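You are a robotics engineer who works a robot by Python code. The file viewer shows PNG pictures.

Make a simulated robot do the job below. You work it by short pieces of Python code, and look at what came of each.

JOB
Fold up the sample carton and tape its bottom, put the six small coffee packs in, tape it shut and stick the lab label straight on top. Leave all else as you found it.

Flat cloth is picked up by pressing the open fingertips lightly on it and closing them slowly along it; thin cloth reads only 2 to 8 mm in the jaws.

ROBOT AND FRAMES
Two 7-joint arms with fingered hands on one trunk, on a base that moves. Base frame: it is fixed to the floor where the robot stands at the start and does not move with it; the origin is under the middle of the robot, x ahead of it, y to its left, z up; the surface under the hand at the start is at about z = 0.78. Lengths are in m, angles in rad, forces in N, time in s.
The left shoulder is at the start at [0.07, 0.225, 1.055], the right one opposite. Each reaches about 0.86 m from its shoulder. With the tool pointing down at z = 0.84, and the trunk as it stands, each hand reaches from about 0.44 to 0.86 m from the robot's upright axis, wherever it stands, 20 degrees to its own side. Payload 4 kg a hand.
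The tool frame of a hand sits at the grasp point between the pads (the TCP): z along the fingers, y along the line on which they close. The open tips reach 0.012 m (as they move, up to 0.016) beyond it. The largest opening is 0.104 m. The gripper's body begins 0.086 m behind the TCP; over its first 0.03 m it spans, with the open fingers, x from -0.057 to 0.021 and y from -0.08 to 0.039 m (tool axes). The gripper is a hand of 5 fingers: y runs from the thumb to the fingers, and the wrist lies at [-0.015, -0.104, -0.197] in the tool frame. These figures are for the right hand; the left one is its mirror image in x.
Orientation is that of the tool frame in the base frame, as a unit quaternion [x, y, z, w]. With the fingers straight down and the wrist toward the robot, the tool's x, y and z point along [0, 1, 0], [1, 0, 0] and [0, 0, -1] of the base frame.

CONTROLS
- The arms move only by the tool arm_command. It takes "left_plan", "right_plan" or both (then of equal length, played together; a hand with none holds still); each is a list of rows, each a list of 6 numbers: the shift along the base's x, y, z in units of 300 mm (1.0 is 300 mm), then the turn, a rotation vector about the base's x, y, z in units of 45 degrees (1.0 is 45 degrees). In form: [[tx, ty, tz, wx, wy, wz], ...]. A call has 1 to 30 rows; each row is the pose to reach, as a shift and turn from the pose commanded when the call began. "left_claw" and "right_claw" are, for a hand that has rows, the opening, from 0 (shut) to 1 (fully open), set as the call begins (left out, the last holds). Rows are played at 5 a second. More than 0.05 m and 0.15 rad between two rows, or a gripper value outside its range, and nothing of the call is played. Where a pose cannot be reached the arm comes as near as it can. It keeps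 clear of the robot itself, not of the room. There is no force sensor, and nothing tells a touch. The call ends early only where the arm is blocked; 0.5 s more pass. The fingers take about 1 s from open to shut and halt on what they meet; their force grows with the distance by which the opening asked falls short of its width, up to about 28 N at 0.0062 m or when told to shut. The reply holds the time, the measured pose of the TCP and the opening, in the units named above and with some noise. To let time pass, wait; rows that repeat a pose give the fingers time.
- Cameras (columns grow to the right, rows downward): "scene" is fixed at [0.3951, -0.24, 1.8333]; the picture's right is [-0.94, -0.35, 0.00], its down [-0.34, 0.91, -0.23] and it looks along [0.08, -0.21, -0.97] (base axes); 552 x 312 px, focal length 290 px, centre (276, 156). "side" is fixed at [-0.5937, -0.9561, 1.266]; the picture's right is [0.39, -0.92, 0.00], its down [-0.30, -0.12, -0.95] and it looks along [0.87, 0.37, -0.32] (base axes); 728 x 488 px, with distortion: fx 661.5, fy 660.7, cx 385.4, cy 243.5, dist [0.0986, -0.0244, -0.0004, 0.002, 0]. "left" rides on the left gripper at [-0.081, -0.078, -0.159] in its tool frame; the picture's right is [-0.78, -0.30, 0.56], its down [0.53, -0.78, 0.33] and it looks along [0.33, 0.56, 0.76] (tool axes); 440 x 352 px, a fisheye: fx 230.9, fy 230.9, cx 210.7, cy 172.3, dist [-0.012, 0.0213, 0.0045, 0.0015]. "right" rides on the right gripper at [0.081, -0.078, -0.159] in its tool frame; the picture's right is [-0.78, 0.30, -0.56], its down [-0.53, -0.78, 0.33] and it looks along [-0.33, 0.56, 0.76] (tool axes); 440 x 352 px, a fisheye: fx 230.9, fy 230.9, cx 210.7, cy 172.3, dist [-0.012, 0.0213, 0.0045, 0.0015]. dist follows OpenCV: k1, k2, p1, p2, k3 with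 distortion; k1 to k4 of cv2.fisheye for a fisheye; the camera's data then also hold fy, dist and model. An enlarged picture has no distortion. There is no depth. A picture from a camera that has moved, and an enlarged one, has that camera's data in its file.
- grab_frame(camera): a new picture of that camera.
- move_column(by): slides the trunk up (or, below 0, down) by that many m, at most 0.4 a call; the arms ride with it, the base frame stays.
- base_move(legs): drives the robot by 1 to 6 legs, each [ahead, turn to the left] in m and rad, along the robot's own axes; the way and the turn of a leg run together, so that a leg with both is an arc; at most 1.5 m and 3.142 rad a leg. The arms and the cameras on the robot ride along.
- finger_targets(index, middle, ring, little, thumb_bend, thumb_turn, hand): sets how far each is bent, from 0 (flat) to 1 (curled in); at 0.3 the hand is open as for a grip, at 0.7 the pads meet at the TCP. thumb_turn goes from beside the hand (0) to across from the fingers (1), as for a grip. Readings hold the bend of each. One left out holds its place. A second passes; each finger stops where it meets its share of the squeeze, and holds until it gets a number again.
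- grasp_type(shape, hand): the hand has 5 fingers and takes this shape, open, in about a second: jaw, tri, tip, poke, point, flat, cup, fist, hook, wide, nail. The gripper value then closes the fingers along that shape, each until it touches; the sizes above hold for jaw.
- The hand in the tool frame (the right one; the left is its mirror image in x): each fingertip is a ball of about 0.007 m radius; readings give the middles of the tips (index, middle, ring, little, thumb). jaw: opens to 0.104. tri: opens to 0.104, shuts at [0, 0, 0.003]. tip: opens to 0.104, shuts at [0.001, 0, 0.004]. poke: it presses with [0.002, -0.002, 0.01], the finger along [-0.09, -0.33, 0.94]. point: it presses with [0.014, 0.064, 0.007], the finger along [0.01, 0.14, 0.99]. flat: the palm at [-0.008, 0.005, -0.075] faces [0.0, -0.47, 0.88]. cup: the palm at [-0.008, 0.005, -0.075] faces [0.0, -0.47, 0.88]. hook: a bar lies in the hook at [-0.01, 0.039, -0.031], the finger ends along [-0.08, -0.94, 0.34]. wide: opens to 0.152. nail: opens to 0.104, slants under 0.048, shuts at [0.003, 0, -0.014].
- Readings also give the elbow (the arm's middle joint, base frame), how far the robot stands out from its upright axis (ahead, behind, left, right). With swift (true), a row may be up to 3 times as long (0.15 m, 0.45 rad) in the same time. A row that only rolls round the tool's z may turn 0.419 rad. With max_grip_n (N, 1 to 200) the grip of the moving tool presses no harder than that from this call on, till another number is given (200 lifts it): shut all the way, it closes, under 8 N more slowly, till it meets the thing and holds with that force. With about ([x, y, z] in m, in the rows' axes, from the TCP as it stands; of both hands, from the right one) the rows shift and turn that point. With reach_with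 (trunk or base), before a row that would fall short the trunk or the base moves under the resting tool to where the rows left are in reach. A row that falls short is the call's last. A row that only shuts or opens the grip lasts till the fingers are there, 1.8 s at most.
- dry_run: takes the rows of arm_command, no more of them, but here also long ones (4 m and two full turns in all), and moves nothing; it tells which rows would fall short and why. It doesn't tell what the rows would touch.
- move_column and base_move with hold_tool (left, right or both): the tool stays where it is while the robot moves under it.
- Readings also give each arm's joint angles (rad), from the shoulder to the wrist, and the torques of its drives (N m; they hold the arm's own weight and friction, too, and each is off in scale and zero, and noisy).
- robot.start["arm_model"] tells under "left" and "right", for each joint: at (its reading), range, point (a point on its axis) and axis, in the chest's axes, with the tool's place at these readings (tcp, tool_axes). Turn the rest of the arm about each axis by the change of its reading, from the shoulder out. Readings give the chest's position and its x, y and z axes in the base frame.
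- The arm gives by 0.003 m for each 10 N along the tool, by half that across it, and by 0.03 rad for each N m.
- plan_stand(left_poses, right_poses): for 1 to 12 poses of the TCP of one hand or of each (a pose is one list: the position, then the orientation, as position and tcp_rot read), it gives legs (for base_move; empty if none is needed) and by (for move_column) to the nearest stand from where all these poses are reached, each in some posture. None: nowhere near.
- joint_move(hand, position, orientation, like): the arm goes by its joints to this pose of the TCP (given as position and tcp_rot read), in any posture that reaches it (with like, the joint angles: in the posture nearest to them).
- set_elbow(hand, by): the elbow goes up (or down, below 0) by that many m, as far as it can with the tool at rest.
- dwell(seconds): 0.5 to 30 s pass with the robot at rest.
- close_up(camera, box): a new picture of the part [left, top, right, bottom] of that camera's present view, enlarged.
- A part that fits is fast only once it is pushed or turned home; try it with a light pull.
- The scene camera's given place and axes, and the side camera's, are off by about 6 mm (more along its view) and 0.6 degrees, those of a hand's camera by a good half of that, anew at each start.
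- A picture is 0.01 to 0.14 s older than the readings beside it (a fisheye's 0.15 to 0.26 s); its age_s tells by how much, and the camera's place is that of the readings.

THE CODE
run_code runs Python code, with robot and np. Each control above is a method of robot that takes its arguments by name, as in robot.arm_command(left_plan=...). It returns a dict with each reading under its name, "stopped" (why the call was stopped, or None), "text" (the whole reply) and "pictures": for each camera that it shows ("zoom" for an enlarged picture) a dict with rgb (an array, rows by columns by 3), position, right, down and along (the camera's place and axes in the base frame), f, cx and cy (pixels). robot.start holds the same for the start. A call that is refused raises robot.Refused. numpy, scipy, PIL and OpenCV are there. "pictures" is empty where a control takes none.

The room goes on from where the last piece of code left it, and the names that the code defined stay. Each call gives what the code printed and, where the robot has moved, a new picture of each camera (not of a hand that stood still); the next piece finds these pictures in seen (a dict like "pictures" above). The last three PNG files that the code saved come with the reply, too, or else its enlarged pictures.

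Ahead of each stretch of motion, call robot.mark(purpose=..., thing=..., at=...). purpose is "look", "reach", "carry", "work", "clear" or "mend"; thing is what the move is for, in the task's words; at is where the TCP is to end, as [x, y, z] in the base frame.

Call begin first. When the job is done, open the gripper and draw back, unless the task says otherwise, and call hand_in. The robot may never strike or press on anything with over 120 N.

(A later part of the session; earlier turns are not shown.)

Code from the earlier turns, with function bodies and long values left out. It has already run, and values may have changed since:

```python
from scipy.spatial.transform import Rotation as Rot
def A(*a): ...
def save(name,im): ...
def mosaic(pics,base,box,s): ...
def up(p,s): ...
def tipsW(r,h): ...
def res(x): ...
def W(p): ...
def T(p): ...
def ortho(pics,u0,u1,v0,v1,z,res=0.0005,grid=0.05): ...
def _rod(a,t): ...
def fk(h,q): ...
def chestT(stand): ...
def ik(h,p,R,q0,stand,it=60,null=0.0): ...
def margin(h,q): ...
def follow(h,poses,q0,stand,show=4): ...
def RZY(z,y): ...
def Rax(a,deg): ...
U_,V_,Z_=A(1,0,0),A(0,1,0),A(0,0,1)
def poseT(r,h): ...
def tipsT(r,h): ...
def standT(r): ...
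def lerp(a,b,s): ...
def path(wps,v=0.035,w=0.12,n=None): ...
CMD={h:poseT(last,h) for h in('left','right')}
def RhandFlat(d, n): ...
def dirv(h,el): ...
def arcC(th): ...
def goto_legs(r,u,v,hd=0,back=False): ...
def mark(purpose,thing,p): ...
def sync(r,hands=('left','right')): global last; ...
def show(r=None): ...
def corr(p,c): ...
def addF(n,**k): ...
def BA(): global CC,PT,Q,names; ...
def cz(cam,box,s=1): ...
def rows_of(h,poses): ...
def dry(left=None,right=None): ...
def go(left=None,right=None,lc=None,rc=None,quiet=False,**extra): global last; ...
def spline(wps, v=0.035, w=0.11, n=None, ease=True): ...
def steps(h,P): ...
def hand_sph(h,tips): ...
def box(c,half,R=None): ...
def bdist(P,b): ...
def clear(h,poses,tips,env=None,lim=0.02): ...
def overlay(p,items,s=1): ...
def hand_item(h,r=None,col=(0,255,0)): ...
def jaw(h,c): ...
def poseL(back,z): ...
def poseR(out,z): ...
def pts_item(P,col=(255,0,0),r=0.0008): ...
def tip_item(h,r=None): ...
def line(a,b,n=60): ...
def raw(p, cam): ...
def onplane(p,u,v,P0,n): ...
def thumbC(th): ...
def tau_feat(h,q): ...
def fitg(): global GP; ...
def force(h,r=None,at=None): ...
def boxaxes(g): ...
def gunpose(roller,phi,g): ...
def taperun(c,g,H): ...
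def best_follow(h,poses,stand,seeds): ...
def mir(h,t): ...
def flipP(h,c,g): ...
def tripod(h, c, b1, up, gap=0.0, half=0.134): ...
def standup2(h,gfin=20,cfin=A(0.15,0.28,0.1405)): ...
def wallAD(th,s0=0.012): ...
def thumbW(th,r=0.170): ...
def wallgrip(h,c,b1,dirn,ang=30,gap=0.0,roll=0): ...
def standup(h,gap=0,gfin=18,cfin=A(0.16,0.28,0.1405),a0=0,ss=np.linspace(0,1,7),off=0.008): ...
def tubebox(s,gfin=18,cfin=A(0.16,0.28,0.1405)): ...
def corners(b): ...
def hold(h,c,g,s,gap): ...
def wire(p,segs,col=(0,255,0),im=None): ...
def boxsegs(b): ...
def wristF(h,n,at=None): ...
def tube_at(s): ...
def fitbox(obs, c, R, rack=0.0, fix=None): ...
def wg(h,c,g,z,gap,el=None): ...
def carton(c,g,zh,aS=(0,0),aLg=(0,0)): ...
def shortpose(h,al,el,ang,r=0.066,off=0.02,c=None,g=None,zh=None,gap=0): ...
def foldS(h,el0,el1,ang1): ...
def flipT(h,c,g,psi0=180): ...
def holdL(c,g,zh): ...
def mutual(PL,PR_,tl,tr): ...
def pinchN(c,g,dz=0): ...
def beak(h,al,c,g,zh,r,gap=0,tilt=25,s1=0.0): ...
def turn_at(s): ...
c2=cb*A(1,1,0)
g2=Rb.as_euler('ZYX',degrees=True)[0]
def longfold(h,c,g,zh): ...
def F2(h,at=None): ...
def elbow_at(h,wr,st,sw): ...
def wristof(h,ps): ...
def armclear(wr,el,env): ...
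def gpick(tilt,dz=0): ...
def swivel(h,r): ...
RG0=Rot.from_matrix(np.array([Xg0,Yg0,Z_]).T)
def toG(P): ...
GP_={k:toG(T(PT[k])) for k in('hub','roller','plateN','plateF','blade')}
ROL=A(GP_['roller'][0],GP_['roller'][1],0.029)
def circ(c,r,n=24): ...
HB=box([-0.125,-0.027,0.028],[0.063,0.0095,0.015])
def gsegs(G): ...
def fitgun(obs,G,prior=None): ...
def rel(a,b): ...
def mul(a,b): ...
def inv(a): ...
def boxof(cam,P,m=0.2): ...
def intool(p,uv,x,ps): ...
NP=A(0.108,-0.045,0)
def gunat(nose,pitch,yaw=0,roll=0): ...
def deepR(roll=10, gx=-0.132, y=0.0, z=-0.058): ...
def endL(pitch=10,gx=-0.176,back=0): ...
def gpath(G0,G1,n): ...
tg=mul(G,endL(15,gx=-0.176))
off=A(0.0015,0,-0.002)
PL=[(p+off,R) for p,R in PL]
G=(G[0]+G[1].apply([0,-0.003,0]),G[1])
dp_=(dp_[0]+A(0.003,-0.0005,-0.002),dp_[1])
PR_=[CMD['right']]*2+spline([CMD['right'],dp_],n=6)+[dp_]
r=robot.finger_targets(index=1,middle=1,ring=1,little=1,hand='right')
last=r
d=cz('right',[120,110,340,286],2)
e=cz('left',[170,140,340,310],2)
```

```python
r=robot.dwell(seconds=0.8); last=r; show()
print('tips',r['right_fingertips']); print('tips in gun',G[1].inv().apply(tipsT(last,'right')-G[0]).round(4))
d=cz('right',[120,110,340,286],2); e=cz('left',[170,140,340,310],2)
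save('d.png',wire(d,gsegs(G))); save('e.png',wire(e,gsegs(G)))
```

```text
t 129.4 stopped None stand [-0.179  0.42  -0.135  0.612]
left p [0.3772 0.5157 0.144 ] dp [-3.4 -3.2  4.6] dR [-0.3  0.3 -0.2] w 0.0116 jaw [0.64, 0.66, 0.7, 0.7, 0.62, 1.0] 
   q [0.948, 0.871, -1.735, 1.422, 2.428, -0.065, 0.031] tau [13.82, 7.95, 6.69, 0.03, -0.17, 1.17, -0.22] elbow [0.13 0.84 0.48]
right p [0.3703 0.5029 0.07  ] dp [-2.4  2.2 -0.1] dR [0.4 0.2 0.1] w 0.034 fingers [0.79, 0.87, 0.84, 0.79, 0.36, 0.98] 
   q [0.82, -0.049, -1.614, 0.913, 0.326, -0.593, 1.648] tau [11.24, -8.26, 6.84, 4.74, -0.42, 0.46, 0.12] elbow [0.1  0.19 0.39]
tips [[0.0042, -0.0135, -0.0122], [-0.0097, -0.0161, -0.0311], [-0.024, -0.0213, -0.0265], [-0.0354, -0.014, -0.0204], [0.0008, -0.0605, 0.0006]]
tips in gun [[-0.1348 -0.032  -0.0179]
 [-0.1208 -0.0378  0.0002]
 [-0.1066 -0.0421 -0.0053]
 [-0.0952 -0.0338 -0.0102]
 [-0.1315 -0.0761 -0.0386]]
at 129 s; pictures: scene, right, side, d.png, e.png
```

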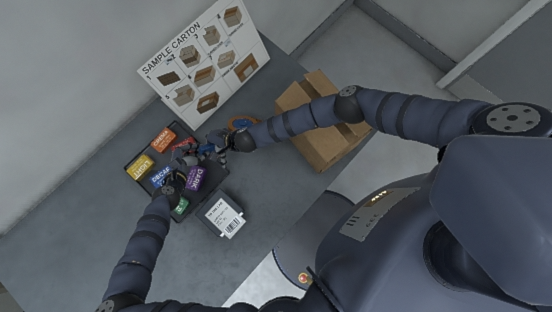

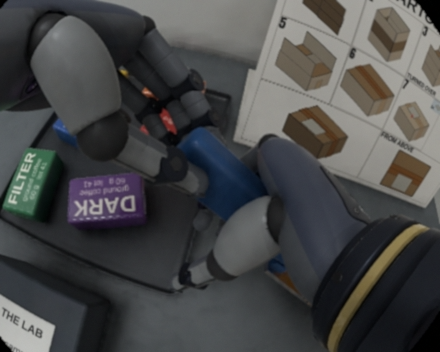

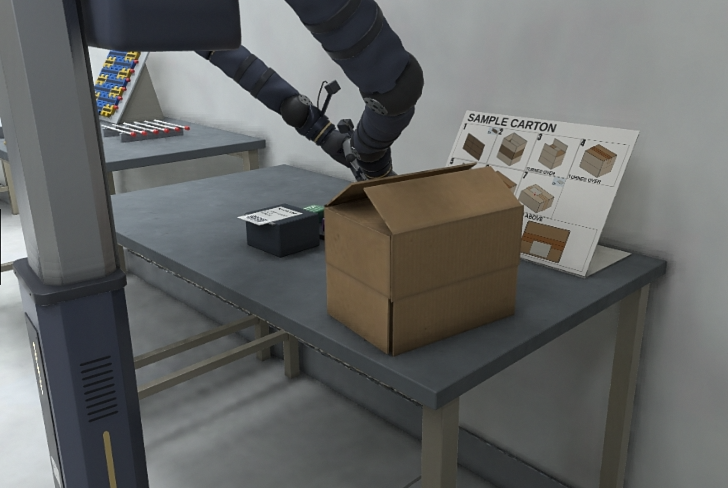

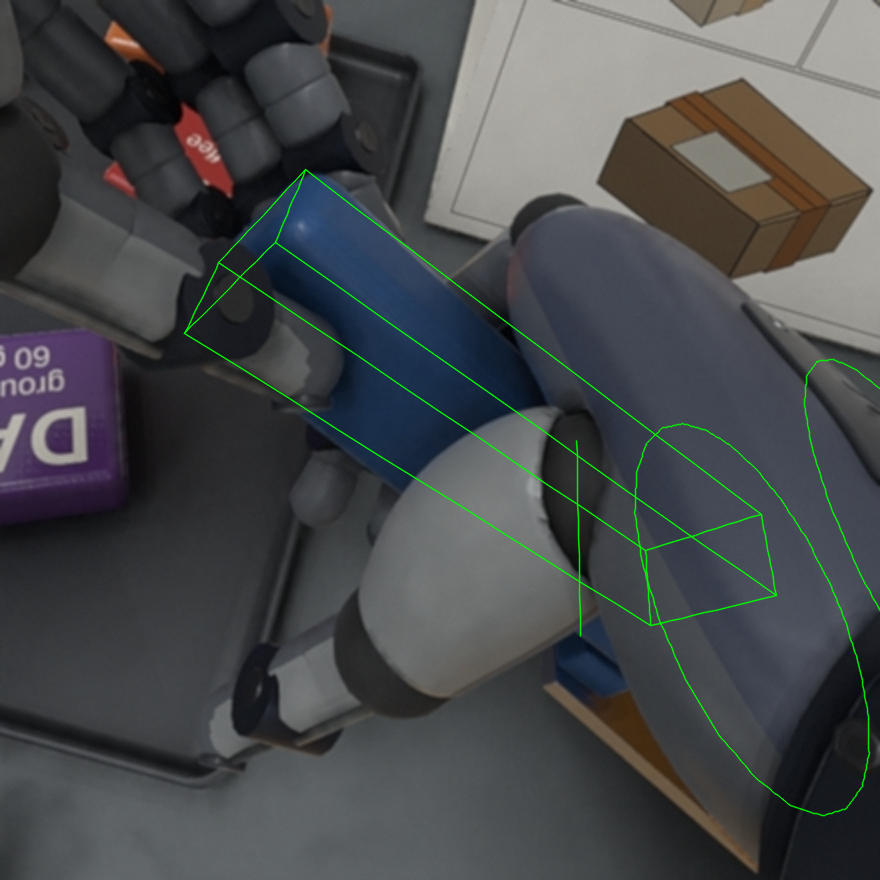

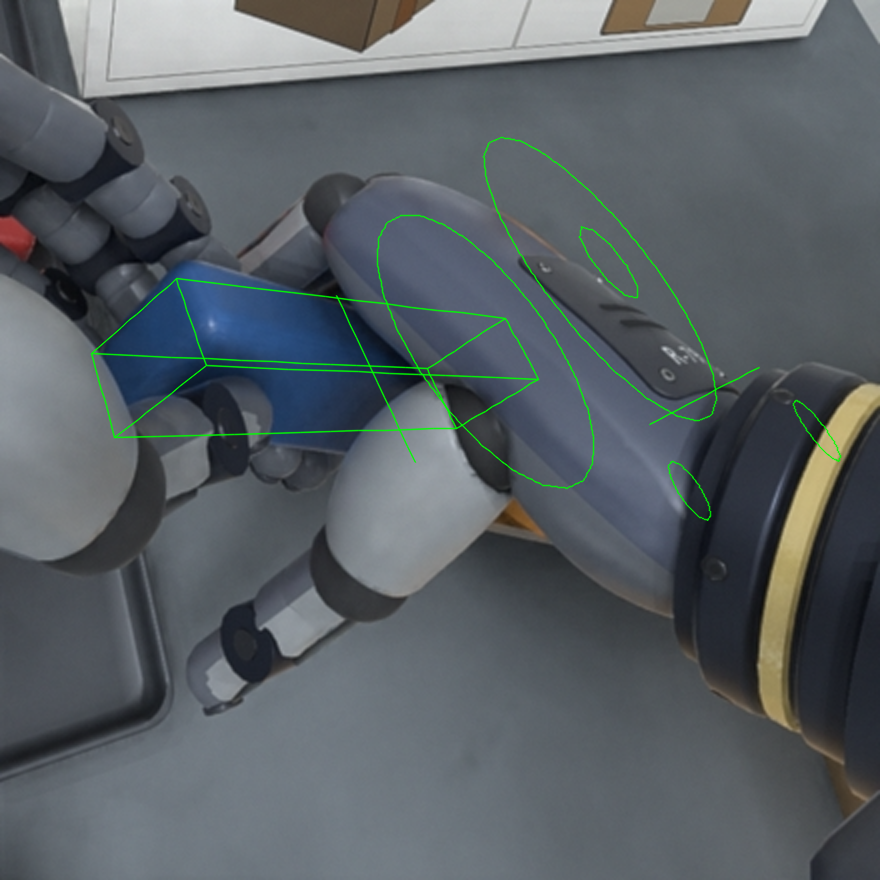

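```python
a=cz('scene',[190,75,340,175],2); g_=cz('right',[220,240,332,352],2); f=cz('left',[280,200,430,350],2)
save('a.png',wire(a,gsegs(G))); save('g.png',g_['rgb']); save('f.png',f['rgb'])
r=robot.grab_frame(camera='right'); print(r.get('right_bend'),r.get('time'))
```

```text
None None
at 129 s; pictures: a.png, g.png, f.png
```

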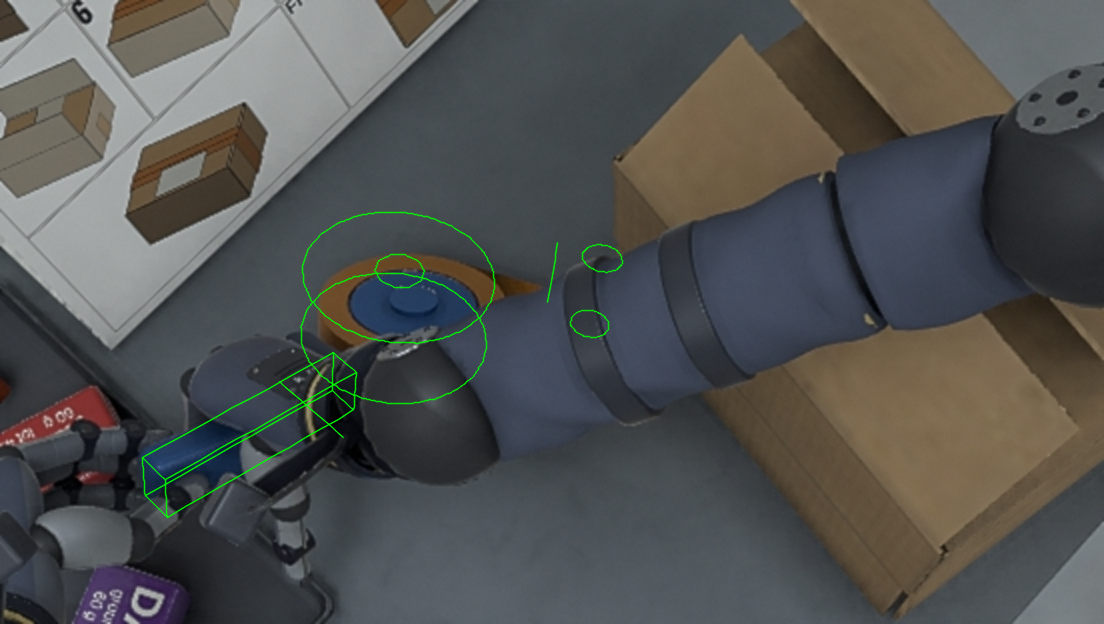

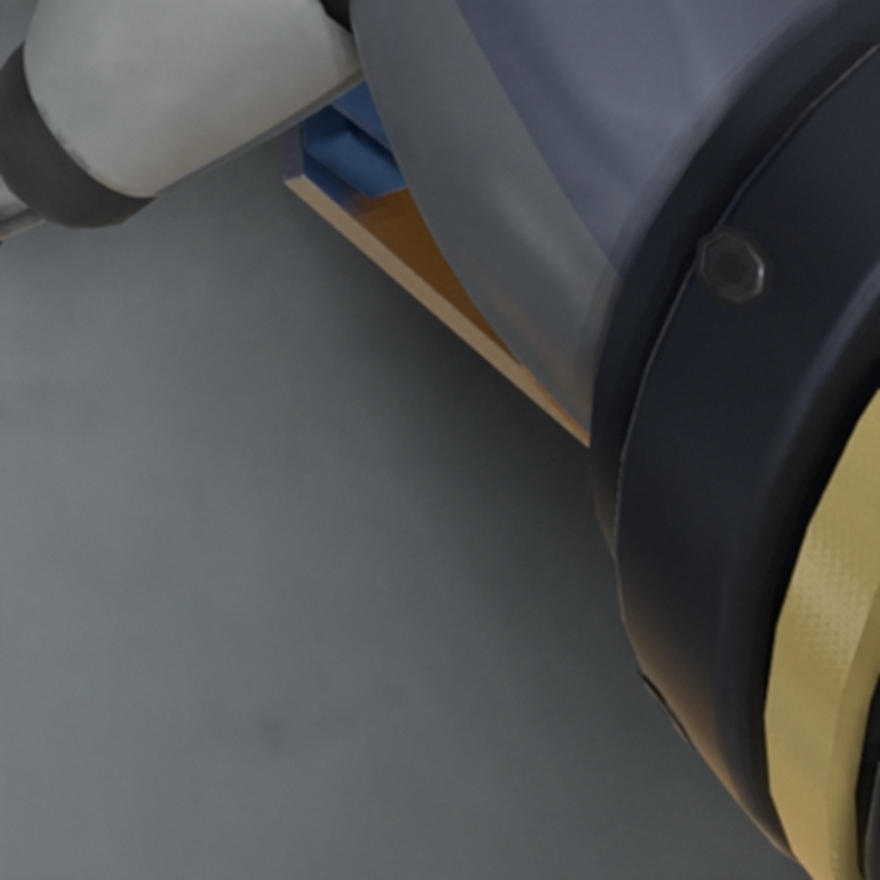

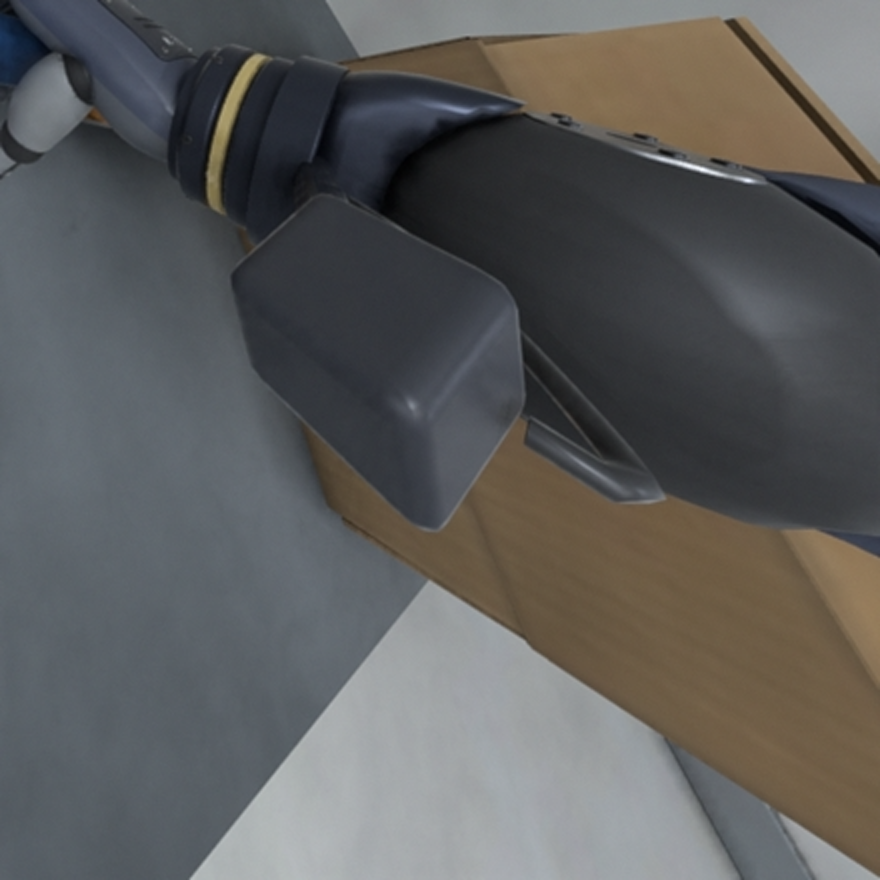

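```python
p,R=CMD['left']; tg=(p+R.apply([0,0,-0.06])+A(-0.005,0,0.01),R)
mark('clear','tape gun: left hand lets go of the handle',tg[0])
go([CMD['left']]*2+spline([CMD['left'],tg],n=4),None,lc=0.55)
print('tips',last['right_fingertips'])
a=cz('scene',[190,75,340,175],2); d=cz('right',[140,120,340,320],2); e=cz('left',[200,150,370,320],2)
save('a.png',wire(a,gsegs(G))); save('d.png',wire(d,gsegs(G))); save('e.png',wire(e,gsegs(G)))
```

```text
t 132.0 stopped None stand [-0.179  0.421 -0.135  0.612]
left p [0.3837 0.5653 0.1897] dp [-1.1  0.7  2.4] dR [-0.2 -0.2  0. ] w 0.0575 jaw [0.48, 0.48, 0.48, 0.48, 0.47, 1.0] 
   q [1.035, 1.026, -1.747, 1.52, 2.409, -0.143, 0.066] tau [12.05, 7.27, 6.86, 1.25, 0.04, 0.41, -0.17] elbow [0.12 0.88 0.52]
right p [0.37   0.5029 0.0703] dp [-2.7  2.2  0.2] dR [ 0.5 -0.  -0.1] w 0.0394 fingers [0.88, 0.94, 0.92, 0.82, 0.34, 1.0] 
   q [0.82, -0.045, -1.611, 0.92, 0.316, -0.599, 1.655] tau [11.11, -6.18, 6.19, 4.01, -0.47, 0.26, -0.01] elbow [0.1  0.19 0.39]
tips [[0.0039, -0.0178, -0.033], [-0.0088, -0.0191, -0.0461], [-0.0224, -0.0216, -0.0473], [-0.0332, -0.0202, -0.0263], [0.0008, -0.0605, 0.0006]]
at 132 s; pictures: scene, right, left, side, a.png, d.png, e.png
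```

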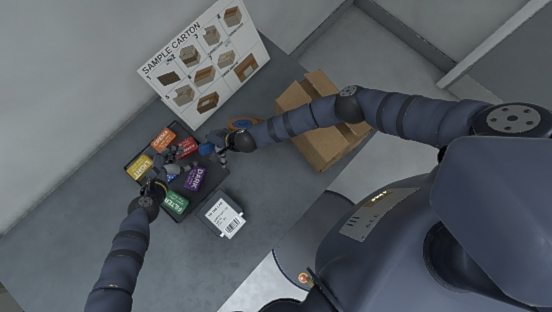

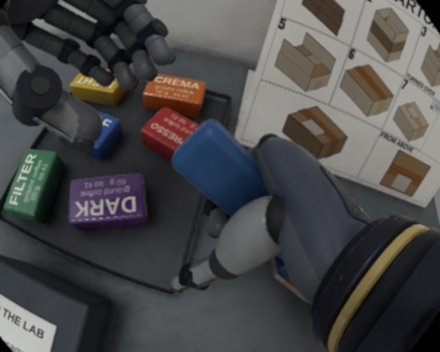

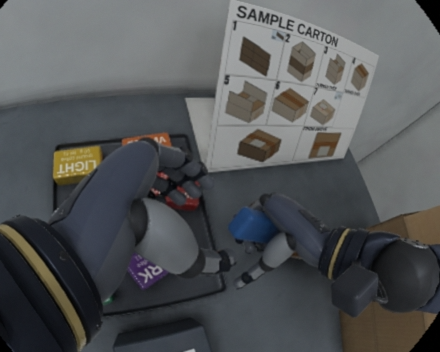

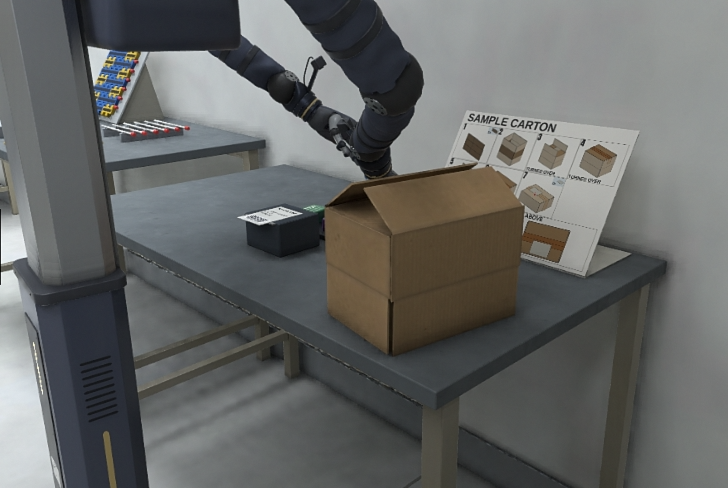

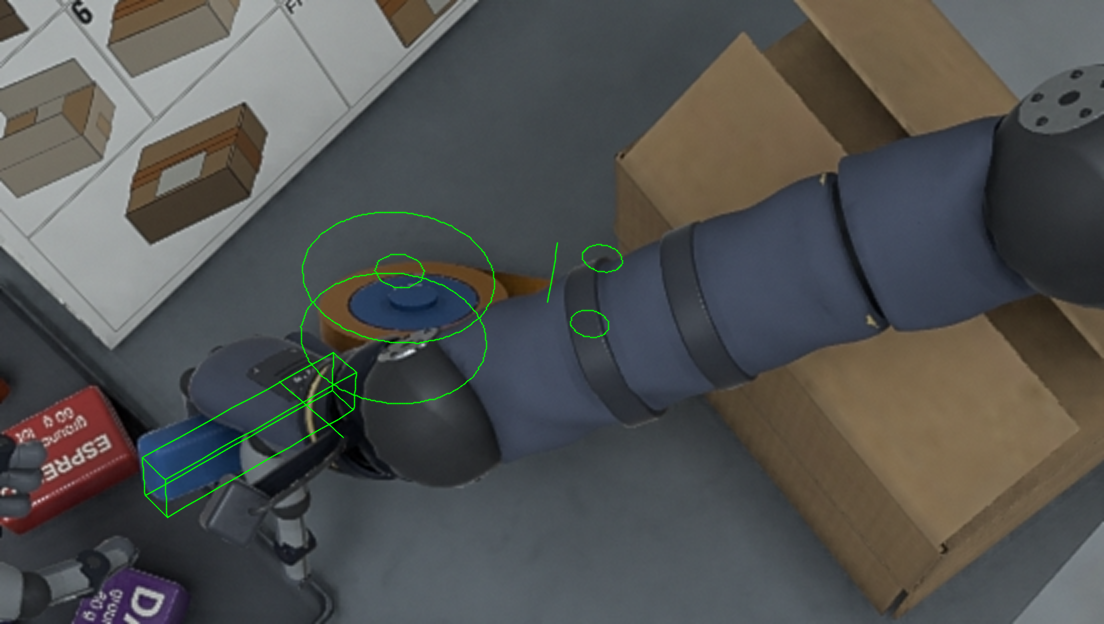

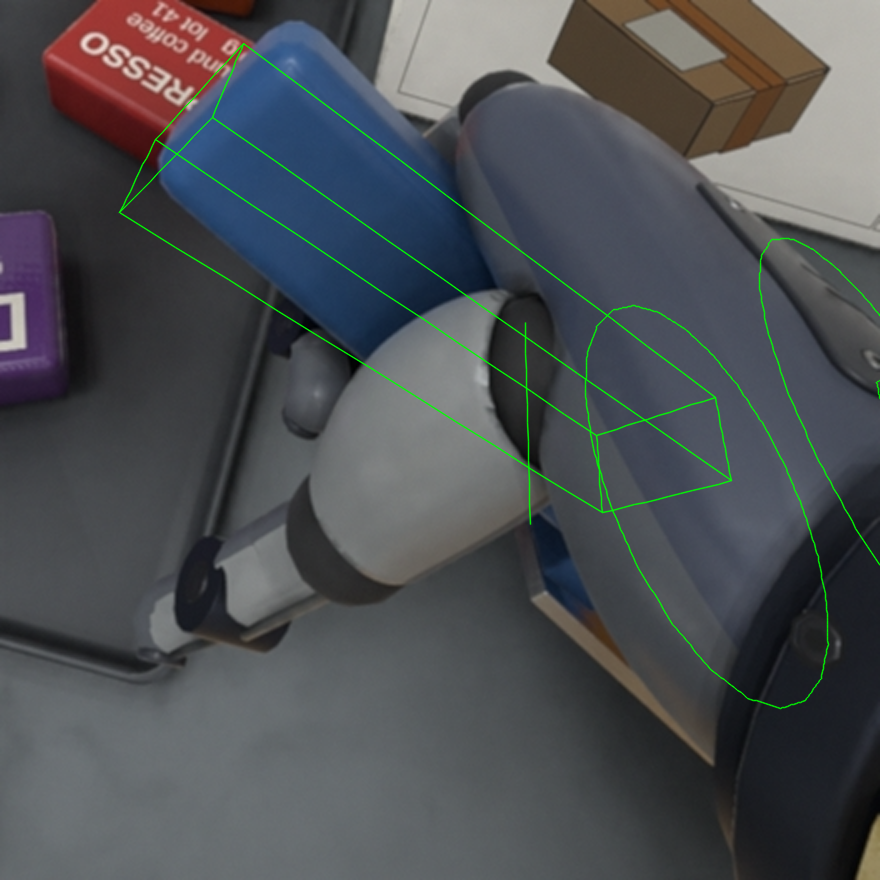

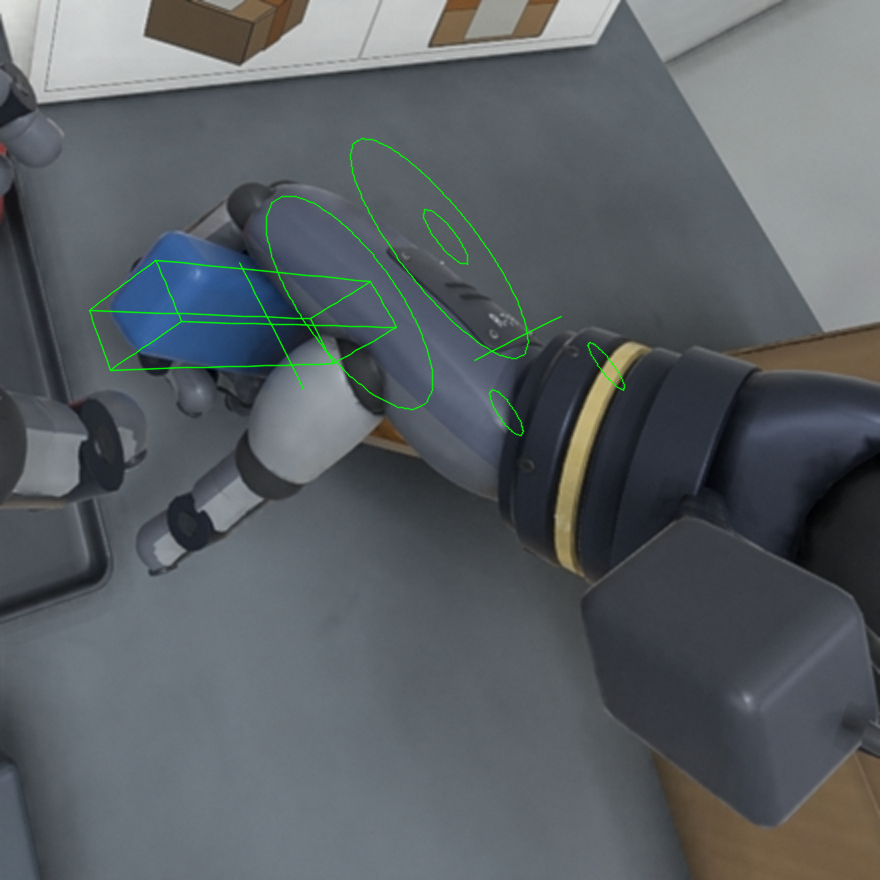

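```python
HE=A(-0.187,-0.027,0.028)
obs=[(d,(543,592),GP_['plateN']),(a,(412,292),A(0,0,0.061)),(d,(232,85),HE),(e,(155,289),HE),(a,(152,465),HE),(e,(198,270),A(-0.1855,-0.035,0.0415)),(d,(294,62),A(-0.1855,-0.035,0.0415))]
G=fitgun(obs,G)
print('G',G[0],(RG0.inv()*G[1]).as_euler('ZYX',degrees=True).round(1),'nose',G[0]+G[1].apply(NP),'roller',G[0]+G[1].apply(ROL),G[0]+G[1].apply(GP_['roller']))
GIN=rel(poseT(last,'right'),G); print(GIN[0],GIN[1].as_matrix().round(2),'handle',GIN[0]+GIN[1].apply(HB[0]))
save('a.png',wire(a,gsegs(G))); save('d.png',wire(d,gsegs(G))); save('e.png',wire(e,gsegs(G)))
```

```text
shift mm [-3.1 -1.9  2. ] rot deg [ 7.1 21.1  2.8] res mm [ 0.1 -1.4  0.4  0.3 -0.3  1.3 -0.4 -0.9  0.6  1.7  0.7 -0.4  0.1 -0.7]
G [0.3487 0.381  0.029 ] [-23.9  27.8 -38.8] nose [0.2868 0.285  0.0035] roller [0.2901 0.2713 0.033 ] [0.3033 0.258  0.0507]
[-0.1294 -0.0078 -0.0148] [[-0.99 -0.07 -0.11]
 [-0.12  0.85  0.51]
 [ 0.06  0.52 -0.85]] handle [-0.0067 -0.0014 -0.06  ]
at 132 s; pictures: a.png, d.png, e.png
```

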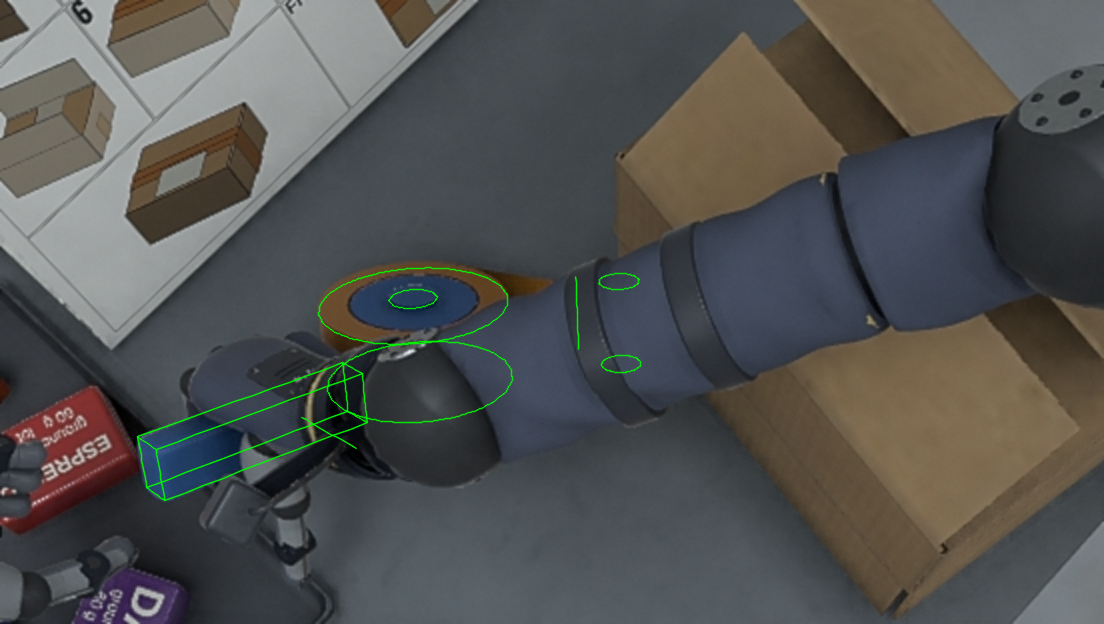

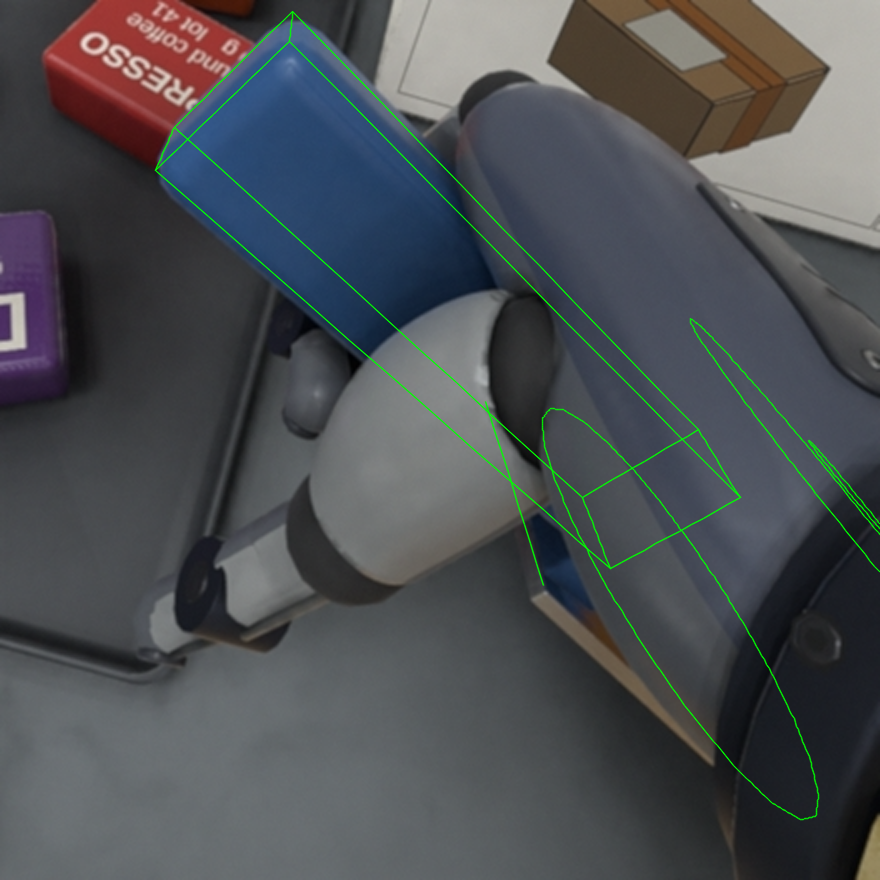

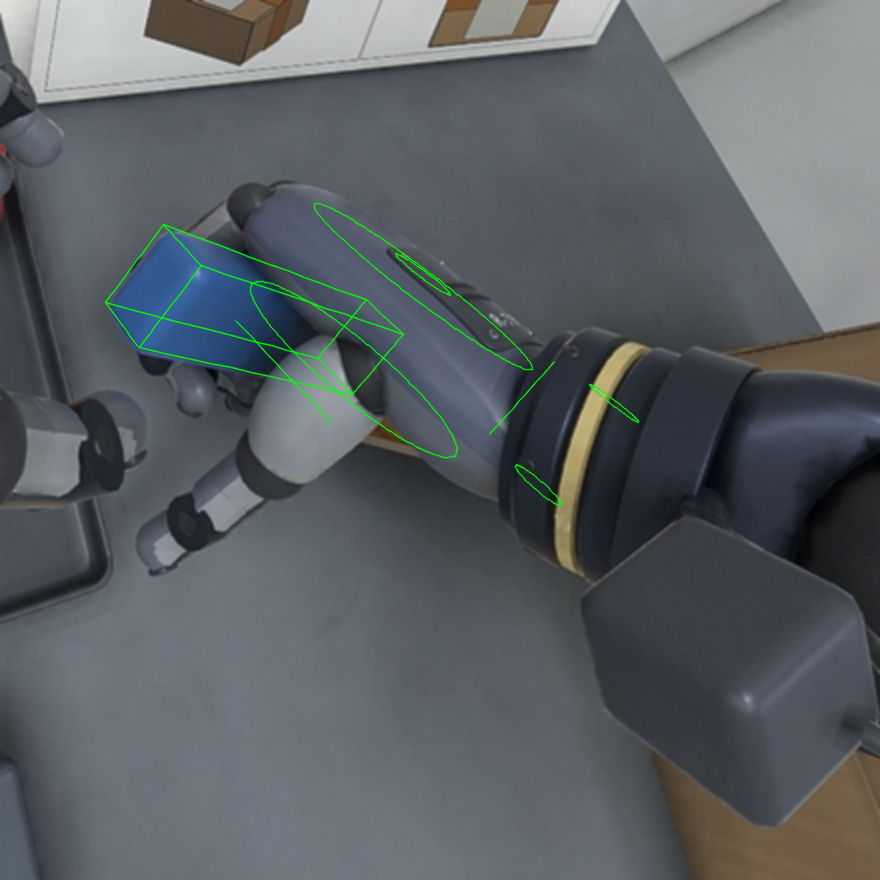

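```python
def gunW(s,z,phi,lat=0,c=None,g=None):
    c=c2 if c is None else c; g=g2 if g is None else g
    b1,b2=boxaxes(g); f=np.radians(phi); X=-np.cos(f)*b1-np.sin(f)*Z_; Y=-np.sin(f)*b1+np.cos(f)*Z_
    R=Rot.from_matrix(np.array([X,Y,np.cross(X,Y)]).T); return (A(c[0],c[1],0)+b1*s+b2*lat+Z_*z-R.apply(ROL),R)
def handW(*a,**k): return mul(gunW(*a,**k),inv(GIN))
H=0.194
WP=[(-0.17,H-0.04,100),(-0.146,H-0.04,100),(-0.146,H+0.012,98),(-0.05,H+0.012,88),(0.05,H+0.012,68),(0.146,H+0.012,42),(0.146,H-0.045,40),(0.146,H-0.05,65)]
TR=path([handW(*w) for w in WP],v=0.04,w=0.15)
for w in WP: print(w,handW(*w)[0].round(3),wristof('right',handW(*w)).round(3))
b1,b2=boxaxes(g2)
def pressL(s,lat=0,z=H+0.010,yaw=0): return (A(c2[0],c2[1],0)+b1*s+b2*lat+Z_*z,Rax(Z_,yaw)*RZY(-Z_,-b2))
qR=np.array(last['right_joint angles']); qL=np.array(last['left_joint angles'])
seedsR=[qR,A(0.5,0.5,-0.5,1.5,0,0.3,0),A(0.5,0.5,-0.5,1.5,1,-0.3,0),A(0.5,0.5,-0.5,1.5,-1,-0.3,2)]
for stn in [(-0.179,0.421,-7.7,0.613),(-0.27,0.433,-7.7,0.613),(-0.27,0.433,-7.7,0.5),(-0.335,0.442,-7.7,0.5),(-0.335,0.442,-7.7,0.42),(-0.335,0.442,-25,0.5),(-0.38,0.448,-7.7,0.45)]:
    s4=(stn[0],stn[1],np.radians(stn[2]),stn[3]); print(stn)
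    for sd in seedsR: print('   R',best_follow('right',TR,s4,[sd]))
    print('   L',best_follow('left',[pressL(0.04),pressL(0.04,0.06)],s4,[qL,A(0.5,0.8,-1,1.5,0,0.3,0)]),elbow_at('left',wristof('left',pressL(0.04)),s4,60)[1],[round(elbow_at('right',wristof('right',t),s4,60)[1],2) for t in (TR[0],TR[-1],TR[-6])])
```

```text
(-0.17, 0.154, 100) [0.453 0.188 0.373] [0.247 0.103 0.39 ]
(-0.146, 0.154, 100) [0.429 0.192 0.373] [0.223 0.107 0.39 ]
(-0.146, 0.20600000000000002, 98) [0.422 0.193 0.428] [0.215 0.108 0.439]
(-0.05, 0.20600000000000002, 88) [0.287 0.215 0.442] [0.082 0.13  0.419]
(0.05, 0.20600000000000002, 68) [0.106 0.245 0.447] [-0.081  0.157  0.361]
(0.146, 0.20600000000000002, 42) [-0.09   0.277  0.41 ] [-0.223  0.18   0.259]
(0.146, 0.14900000000000002, 40) [-0.097  0.278  0.349] [-0.224  0.18   0.193]
(0.146, 0.14400000000000002, 65) [-0.001  0.263  0.383] [-0.183  0.174  0.288]
(-0.179, 0.421, -7.7, 0.613)
   R (np.float64(0.04), np.float64(0.0001), array([-1.1 ,  0.24, -0.73,  1.78, -0.17, -0.45,  0.57]), array([ 0.37,  0.93, -0.03,  2.43,  0.64,  1.65,  2.29]))
   R (np.float64(0.08), np.float64(0.0001), array([-0.95,  0.11, -0.94,  1.78,  0.25, -0.71,  0.46]), array([0.21, 1.02, 0.  , 2.43, 0.75, 1.68, 1.08]))
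   R (np.float64(0.08), np.float64(0.0001), array([-0.96,  0.12, -0.93,  1.78,  0.24, -0.71,  0.47]), array([ 0.21,  1.02, -0.  ,  2.43,  0.74,  1.68,  1.08]))
   R (np.float64(0.05), np.float64(0.0001), array([-1.1 ,  0.26, -0.76,  1.78, -0.14, -0.45,  0.55]), array([ 0.35,  0.95, -0.04,  2.43,  0.65,  1.65,  2.2 ]))
   L (np.float64(0.37), np.float64(0.0001), array([ 1.3 , -0.03, -1.99,  1.6 ,  1.07, -0.57,  0.21]), array([ 1.33,  0.16, -1.97,  1.76,  1.13, -0.54,  0.25])) 0.4751190377789517 [np.float64(0.43), np.float64(0.33), np.float64(0.36)]
(-0.27, 0.433, -7.7, 0.613)
   R (np.float64(0.2), np.float64(0.0), array([-0.95,  0.3 , -0.73,  1.41, -0.09, -0.35,  1.16]), array([ 0.64,  0.59, -0.09,  2.31,  0.28,  1.44,  2.13]))
   R (np.float64(0.21), np.float64(0.0), array([-0.79,  0.18, -0.63,  1.41,  0.27, -0.57,  0.69]), array([ 0.47,  0.83, -0.08,  2.31,  0.82,  1.48,  1.09]))
   R (np.float64(0.21), np.float64(0.0), array([-0.78,  0.17, -0.64,  1.41,  0.27, -0.58,  0.68]), array([ 0.47,  0.84, -0.07,  2.31,  0.83,  1.48,  1.08]))
   R (np.float64(0.2), np.float64(0.0), array([-0.96,  0.29, -0.75,  1.41, -0.1 , -0.35,  1.17]), array([ 0.65,  0.6 , -0.08,  2.31,  0.25,  1.44,  2.19]))
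   L (np.float64(0.35), np.float64(0.0001), array([ 1.3 , -0.04, -1.93,  1.29,  1.55, -0.57, -0.35]), array([ 1.32,  0.14, -1.89,  1.46,  1.63, -0.55, -0.34])) 0.5359146014384033 [np.float64(0.51), np.float64(0.33), np.float64(0.35)]
(-0.27, 0.433, -7.7, 0.5)
   R (np.float64(-1.47), np.float64(0.0298), array([-1.02,  0.39, -0.93,  1.59,  0.  , -0.63,  0.3 ]), array([ 0.86,  1.19, -0.05,  2.49,  1.13,  1.27,  2.14]))
   R (np.float64(-1.47), np.float64(0.0298), array([-0.82,  0.08, -1.17,  1.59,  0.4 , -0.88,  0.24]), array([0.63, 1.24, 0.01, 2.49, 1.17, 1.42, 1.28]))
   R (np.float64(-1.47), np.float64(0.0298), array([-0.85,  0.15, -1.15,  1.59,  0.34, -0.85,  0.26]), array([ 0.63,  1.23, -0.01,  2.49,  1.17,  1.41,  1.33]))
   R (np.float64(-1.47), np.float64(0.0298), array([-1.02,  0.39, -0.93,  1.59,  0.02, -0.63,  0.3 ]), array([ 0.85,  1.19, -0.05,  2.49,  1.13,  1.27,  2.1 ]))
   L (np.float64(0.41), np.float64(0.0001), array([ 1.53,  0.01, -1.85,  1.47,  1.66, -0.68, -0.23]), array([ 1.55,  0.19, -1.82,  1.63,  1.72, -0.65, -0.22])) 0.5020572278484622 [np.float64(0.48), np.float64(0.22), np.float64(0.24)]
(-0.335, 0.442, -7.7, 0.5)
   R (np.float64(0.01), np.float64(0.0002), array([-0.85,  0.33, -0.94,  1.26, -0.07, -0.54,  1.3 ]), array([ 1.05,  0.64, -0.05,  2.49,  0.59,  1.03,  2.01]))
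   R (np.float64(0.01), np.float64(0.0002), array([-0.8 ,  0.13, -0.34,  1.26,  0.28, -0.74,  0.82]), array([ 0.8 ,  0.66, -0.05,  2.49,  0.74,  1.07,  1.26]))
   R (np.float64(0.01), np.float64(0.0002), array([-0.81,  0.17, -0.32,  1.26,  0.25, -0.72,  0.88]), array([ 0.81,  0.63, -0.05,  2.49,  0.72,  1.06,  1.31]))
   R (np.float64(0.01), np.float64(0.0002), array([-0.85,  0.32, -0.97,  1.26, -0.08, -0.54,  1.31]), array([ 1.06,  0.65, -0.05,  2.49,  0.57,  1.03,  2.06]))
   L (np.float64(0.37), np.float64(0.0), array([ 1.27, -0.03, -1.47,  1.18,  1.55, -1.  , -0.5 ]), array([ 1.29,  0.15, -1.45,  1.36,  1.56, -0.97, -0.49])) 0.5537125714540172 [np.float64(0.54), np.float64(0.24), np.float64(0.25)]
(-0.335, 0.442, -7.7, 0.42)
   R (np.float64(-2.54), np.float64(0.0512), array([-0.83,  0.33, -0.97,  1.32, -0.04, -0.69,  1.06]), array([ 1.21,  0.72, -0.04,  2.49,  0.71,  0.82,  2.07]))
   R (np.float64(-2.54), np.float64(0.0513), array([-0.83,  0.1 , -0.18,  1.32,  0.02, -0.94,  0.97]), array([ 0.95,  0.61, -0.01,  2.49,  0.63,  0.83,  1.4 ]))
   R (np.float64(-2.54), np.float64(0.0513), array([-0.83,  0.17, -0.18,  1.32,  0.01, -0.91,  0.99]), array([ 0.95,  0.59, -0.02,  2.49,  0.63,  0.83,  1.43]))
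   R (np.float64(-2.54), np.float64(0.0512), array([-0.83,  0.33, -0.98,  1.32, -0.04, -0.69,  1.06]), array([ 1.22,  0.73, -0.04,  2.49,  0.71,  0.82,  2.08]))
   L (np.float64(0.39), np.float64(0.0), array([ 1.49, -0.01, -1.55,  1.23,  1.75, -1.  , -0.44]), array([ 1.52,  0.17, -1.52,  1.4 ,  1.77, -0.97, -0.43])) 0.5451216486126927 [np.float64(0.53), np.float64(0.18), np.float64(0.18)]
(-0.335, 0.442, -25, 0.5)
   R (np.float64(0.16), np.float64(0.0), array([-0.45,  0.11, -1.53,  0.77, -0.04, -0.45,  1.31]), array([ 1.37,  0.48, -0.42,  2.36,  1.08,  0.87,  1.85]))
   R (np.float64(0.16), np.float64(0.0), array([-0.36, -0.11, -0.6 ,  0.77,  0.18, -0.55,  0.82]), array([ 1.07,  0.61, -0.45,  2.36,  1.03,  0.89,  1.39]))
   R (np.float64(0.16), np.float64(0.0), array([-0.35, -0.14, -0.62,  0.77,  0.21, -0.57,  0.78]), array([ 1.06,  0.63, -0.37,  2.36,  0.99,  0.89,  1.35]))
   R (np.float64(0.16), np.float64(0.0), array([-0.46,  0.11, -1.54,  0.77, -0.06, -0.44,  1.33]), array([ 1.38,  0.47, -0.41,  2.36,  0.86,  0.87,  2.09]))
   L (np.float64(0.82), np.float64(0.0), array([ 1.27,  0.42, -1.5 ,  1.55,  1.46, -0.9 , -0.27]), array([ 1.3 ,  0.6 , -1.47,  1.69,  1.48, -0.89, -0.22])) 0.48509392690679165 [np.float64(0.61), np.float64(0.28), np.float64(0.28)]
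(-0.38, 0.448, -7.7, 0.45)
   R (np.float64(-0.58), np.float64(0.012), array([-0.65,  0.4 , -1.16,  1.02, -0.07, -0.55,  1.17]), array([ 1.3 ,  0.66, -0.07,  2.49,  0.87,  0.79,  2.02]))
   R (np.float64(-0.58), np.float64(0.012), array([-0.61,  0.13, -0.29,  1.02,  0.39, -0.77,  0.86]), array([ 1.02,  0.65, -0.05,  2.49,  0.77,  0.84,  1.32]))
   R (np.float64(-0.58), np.float64(0.012), array([-0.62,  0.17, -0.26,  1.02,  0.35, -0.74,  0.92]), array([ 1.03,  0.62, -0.06,  2.49,  0.78,  0.83,  1.38]))
   R (np.float64(-0.58), np.float64(0.012), array([-0.65,  0.4 , -1.24,  1.02, -0.09, -0.54,  1.17]), array([ 1.34,  0.68, -0.07,  2.49,  0.84,  0.79,  2.06]))
   L (np.float64(0.31), np.float64(0.0), array([ 1.46, -0.09, -1.59,  0.97,  1.84, -0.99, -0.66]), array([ 1.48,  0.1 , -1.56,  1.16,  1.89, -0.97, -0.65])) 0.5846585497008531 [np.float64(0.58), np.float64(0.23), np.float64(0.23)]
at 132 s; pictures: none, as the robot has not moved
```

```python
GINc=rel(CMD['right'],G)
hc=G[0]+G[1].apply(HB[0]); Rr=Rax(Z_,8)*Rax(G[1].apply([1,0,0]),10)
G1=(hc+b2*0.03+A(0.005,0,0.04)+Rr.apply(G[0]-hc),Rr*G[1])
PR_=spline([CMD['right'],mul(G1,inv(GINc))],n=5)
PL=spline([CMD['left'],(CMD['left'][0]+A(-0.07,0.04,0.05),Rax(Z_,-10)*CMD['left'][1])],n=5)
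mutual(PL,PR_,last['left_fingertips'],last['right_fingertips']); print(steps('right',PR_),steps('left',PL))
mark('carry','tape gun: lift it off the table',PR_[-1][0])
go(PL,PR_); G=mul(poseT(last,'right'),GIN); print(last['right_fingertips'],F2('right',G[0]))
a=cz('scene',[180,75,330,175],2); d=cz('right',[140,120,340,320],2); e=cz('left',[220,110,420,310],2)
save('a.png',wire(a,gsegs(G))); save('d.png',wire(d,gsegs(G))); save('e.png',wire(e,gsegs(G)))
```

```text
hand to hand (0.052, 3)
(np.float64(0.0126), 0.04) (np.float64(0.0231), 0.043)
t 133.5 stopped None stand [-0.179  0.421 -0.135  0.612]
left p [0.3126 0.6059 0.2413] dp [-2.2  1.4  4. ] dR [-0.1 -0.2 -0.1] w 0.0575 jaw [0.48, 0.48, 0.48, 0.48, 0.47, 1.0] 
   q [1.009, 1.274, -1.655, 1.74, 2.372, -0.34, -0.042] tau [9.31, 8.32, 7.02, 1.34, 0.25, 0.27, -0.13] elbow [0.06 0.93 0.55]
right p [0.3837 0.5318 0.1119] dp [-5.   2.6  1.6] dR [-0.1  0.2 -0. ] w 0.0394 fingers [0.88, 0.94, 0.92, 0.82, 0.34, 1.0] 
   q [0.838, -0.077, -1.592, 0.984, 0.133, -0.663, 1.696] tau [12.18, -8.16, 6.99, 4.33, -0.89, 0.26, -0.32] elbow [0.11 0.2  0.39]
[[0.0039, -0.0178, -0.033], [-0.0088, -0.0191, -0.0461], [-0.0224, -0.0216, -0.0473], [-0.0332, -0.0202, -0.0263], [0.0008, -0.0605, 0.0006]] (array([-0.8, -0.1,  4.9]), array([1.3, 0.6, 2. ]))
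at 133 s; pictures: scene, right, left, side, a.png, d.png, e.png
```

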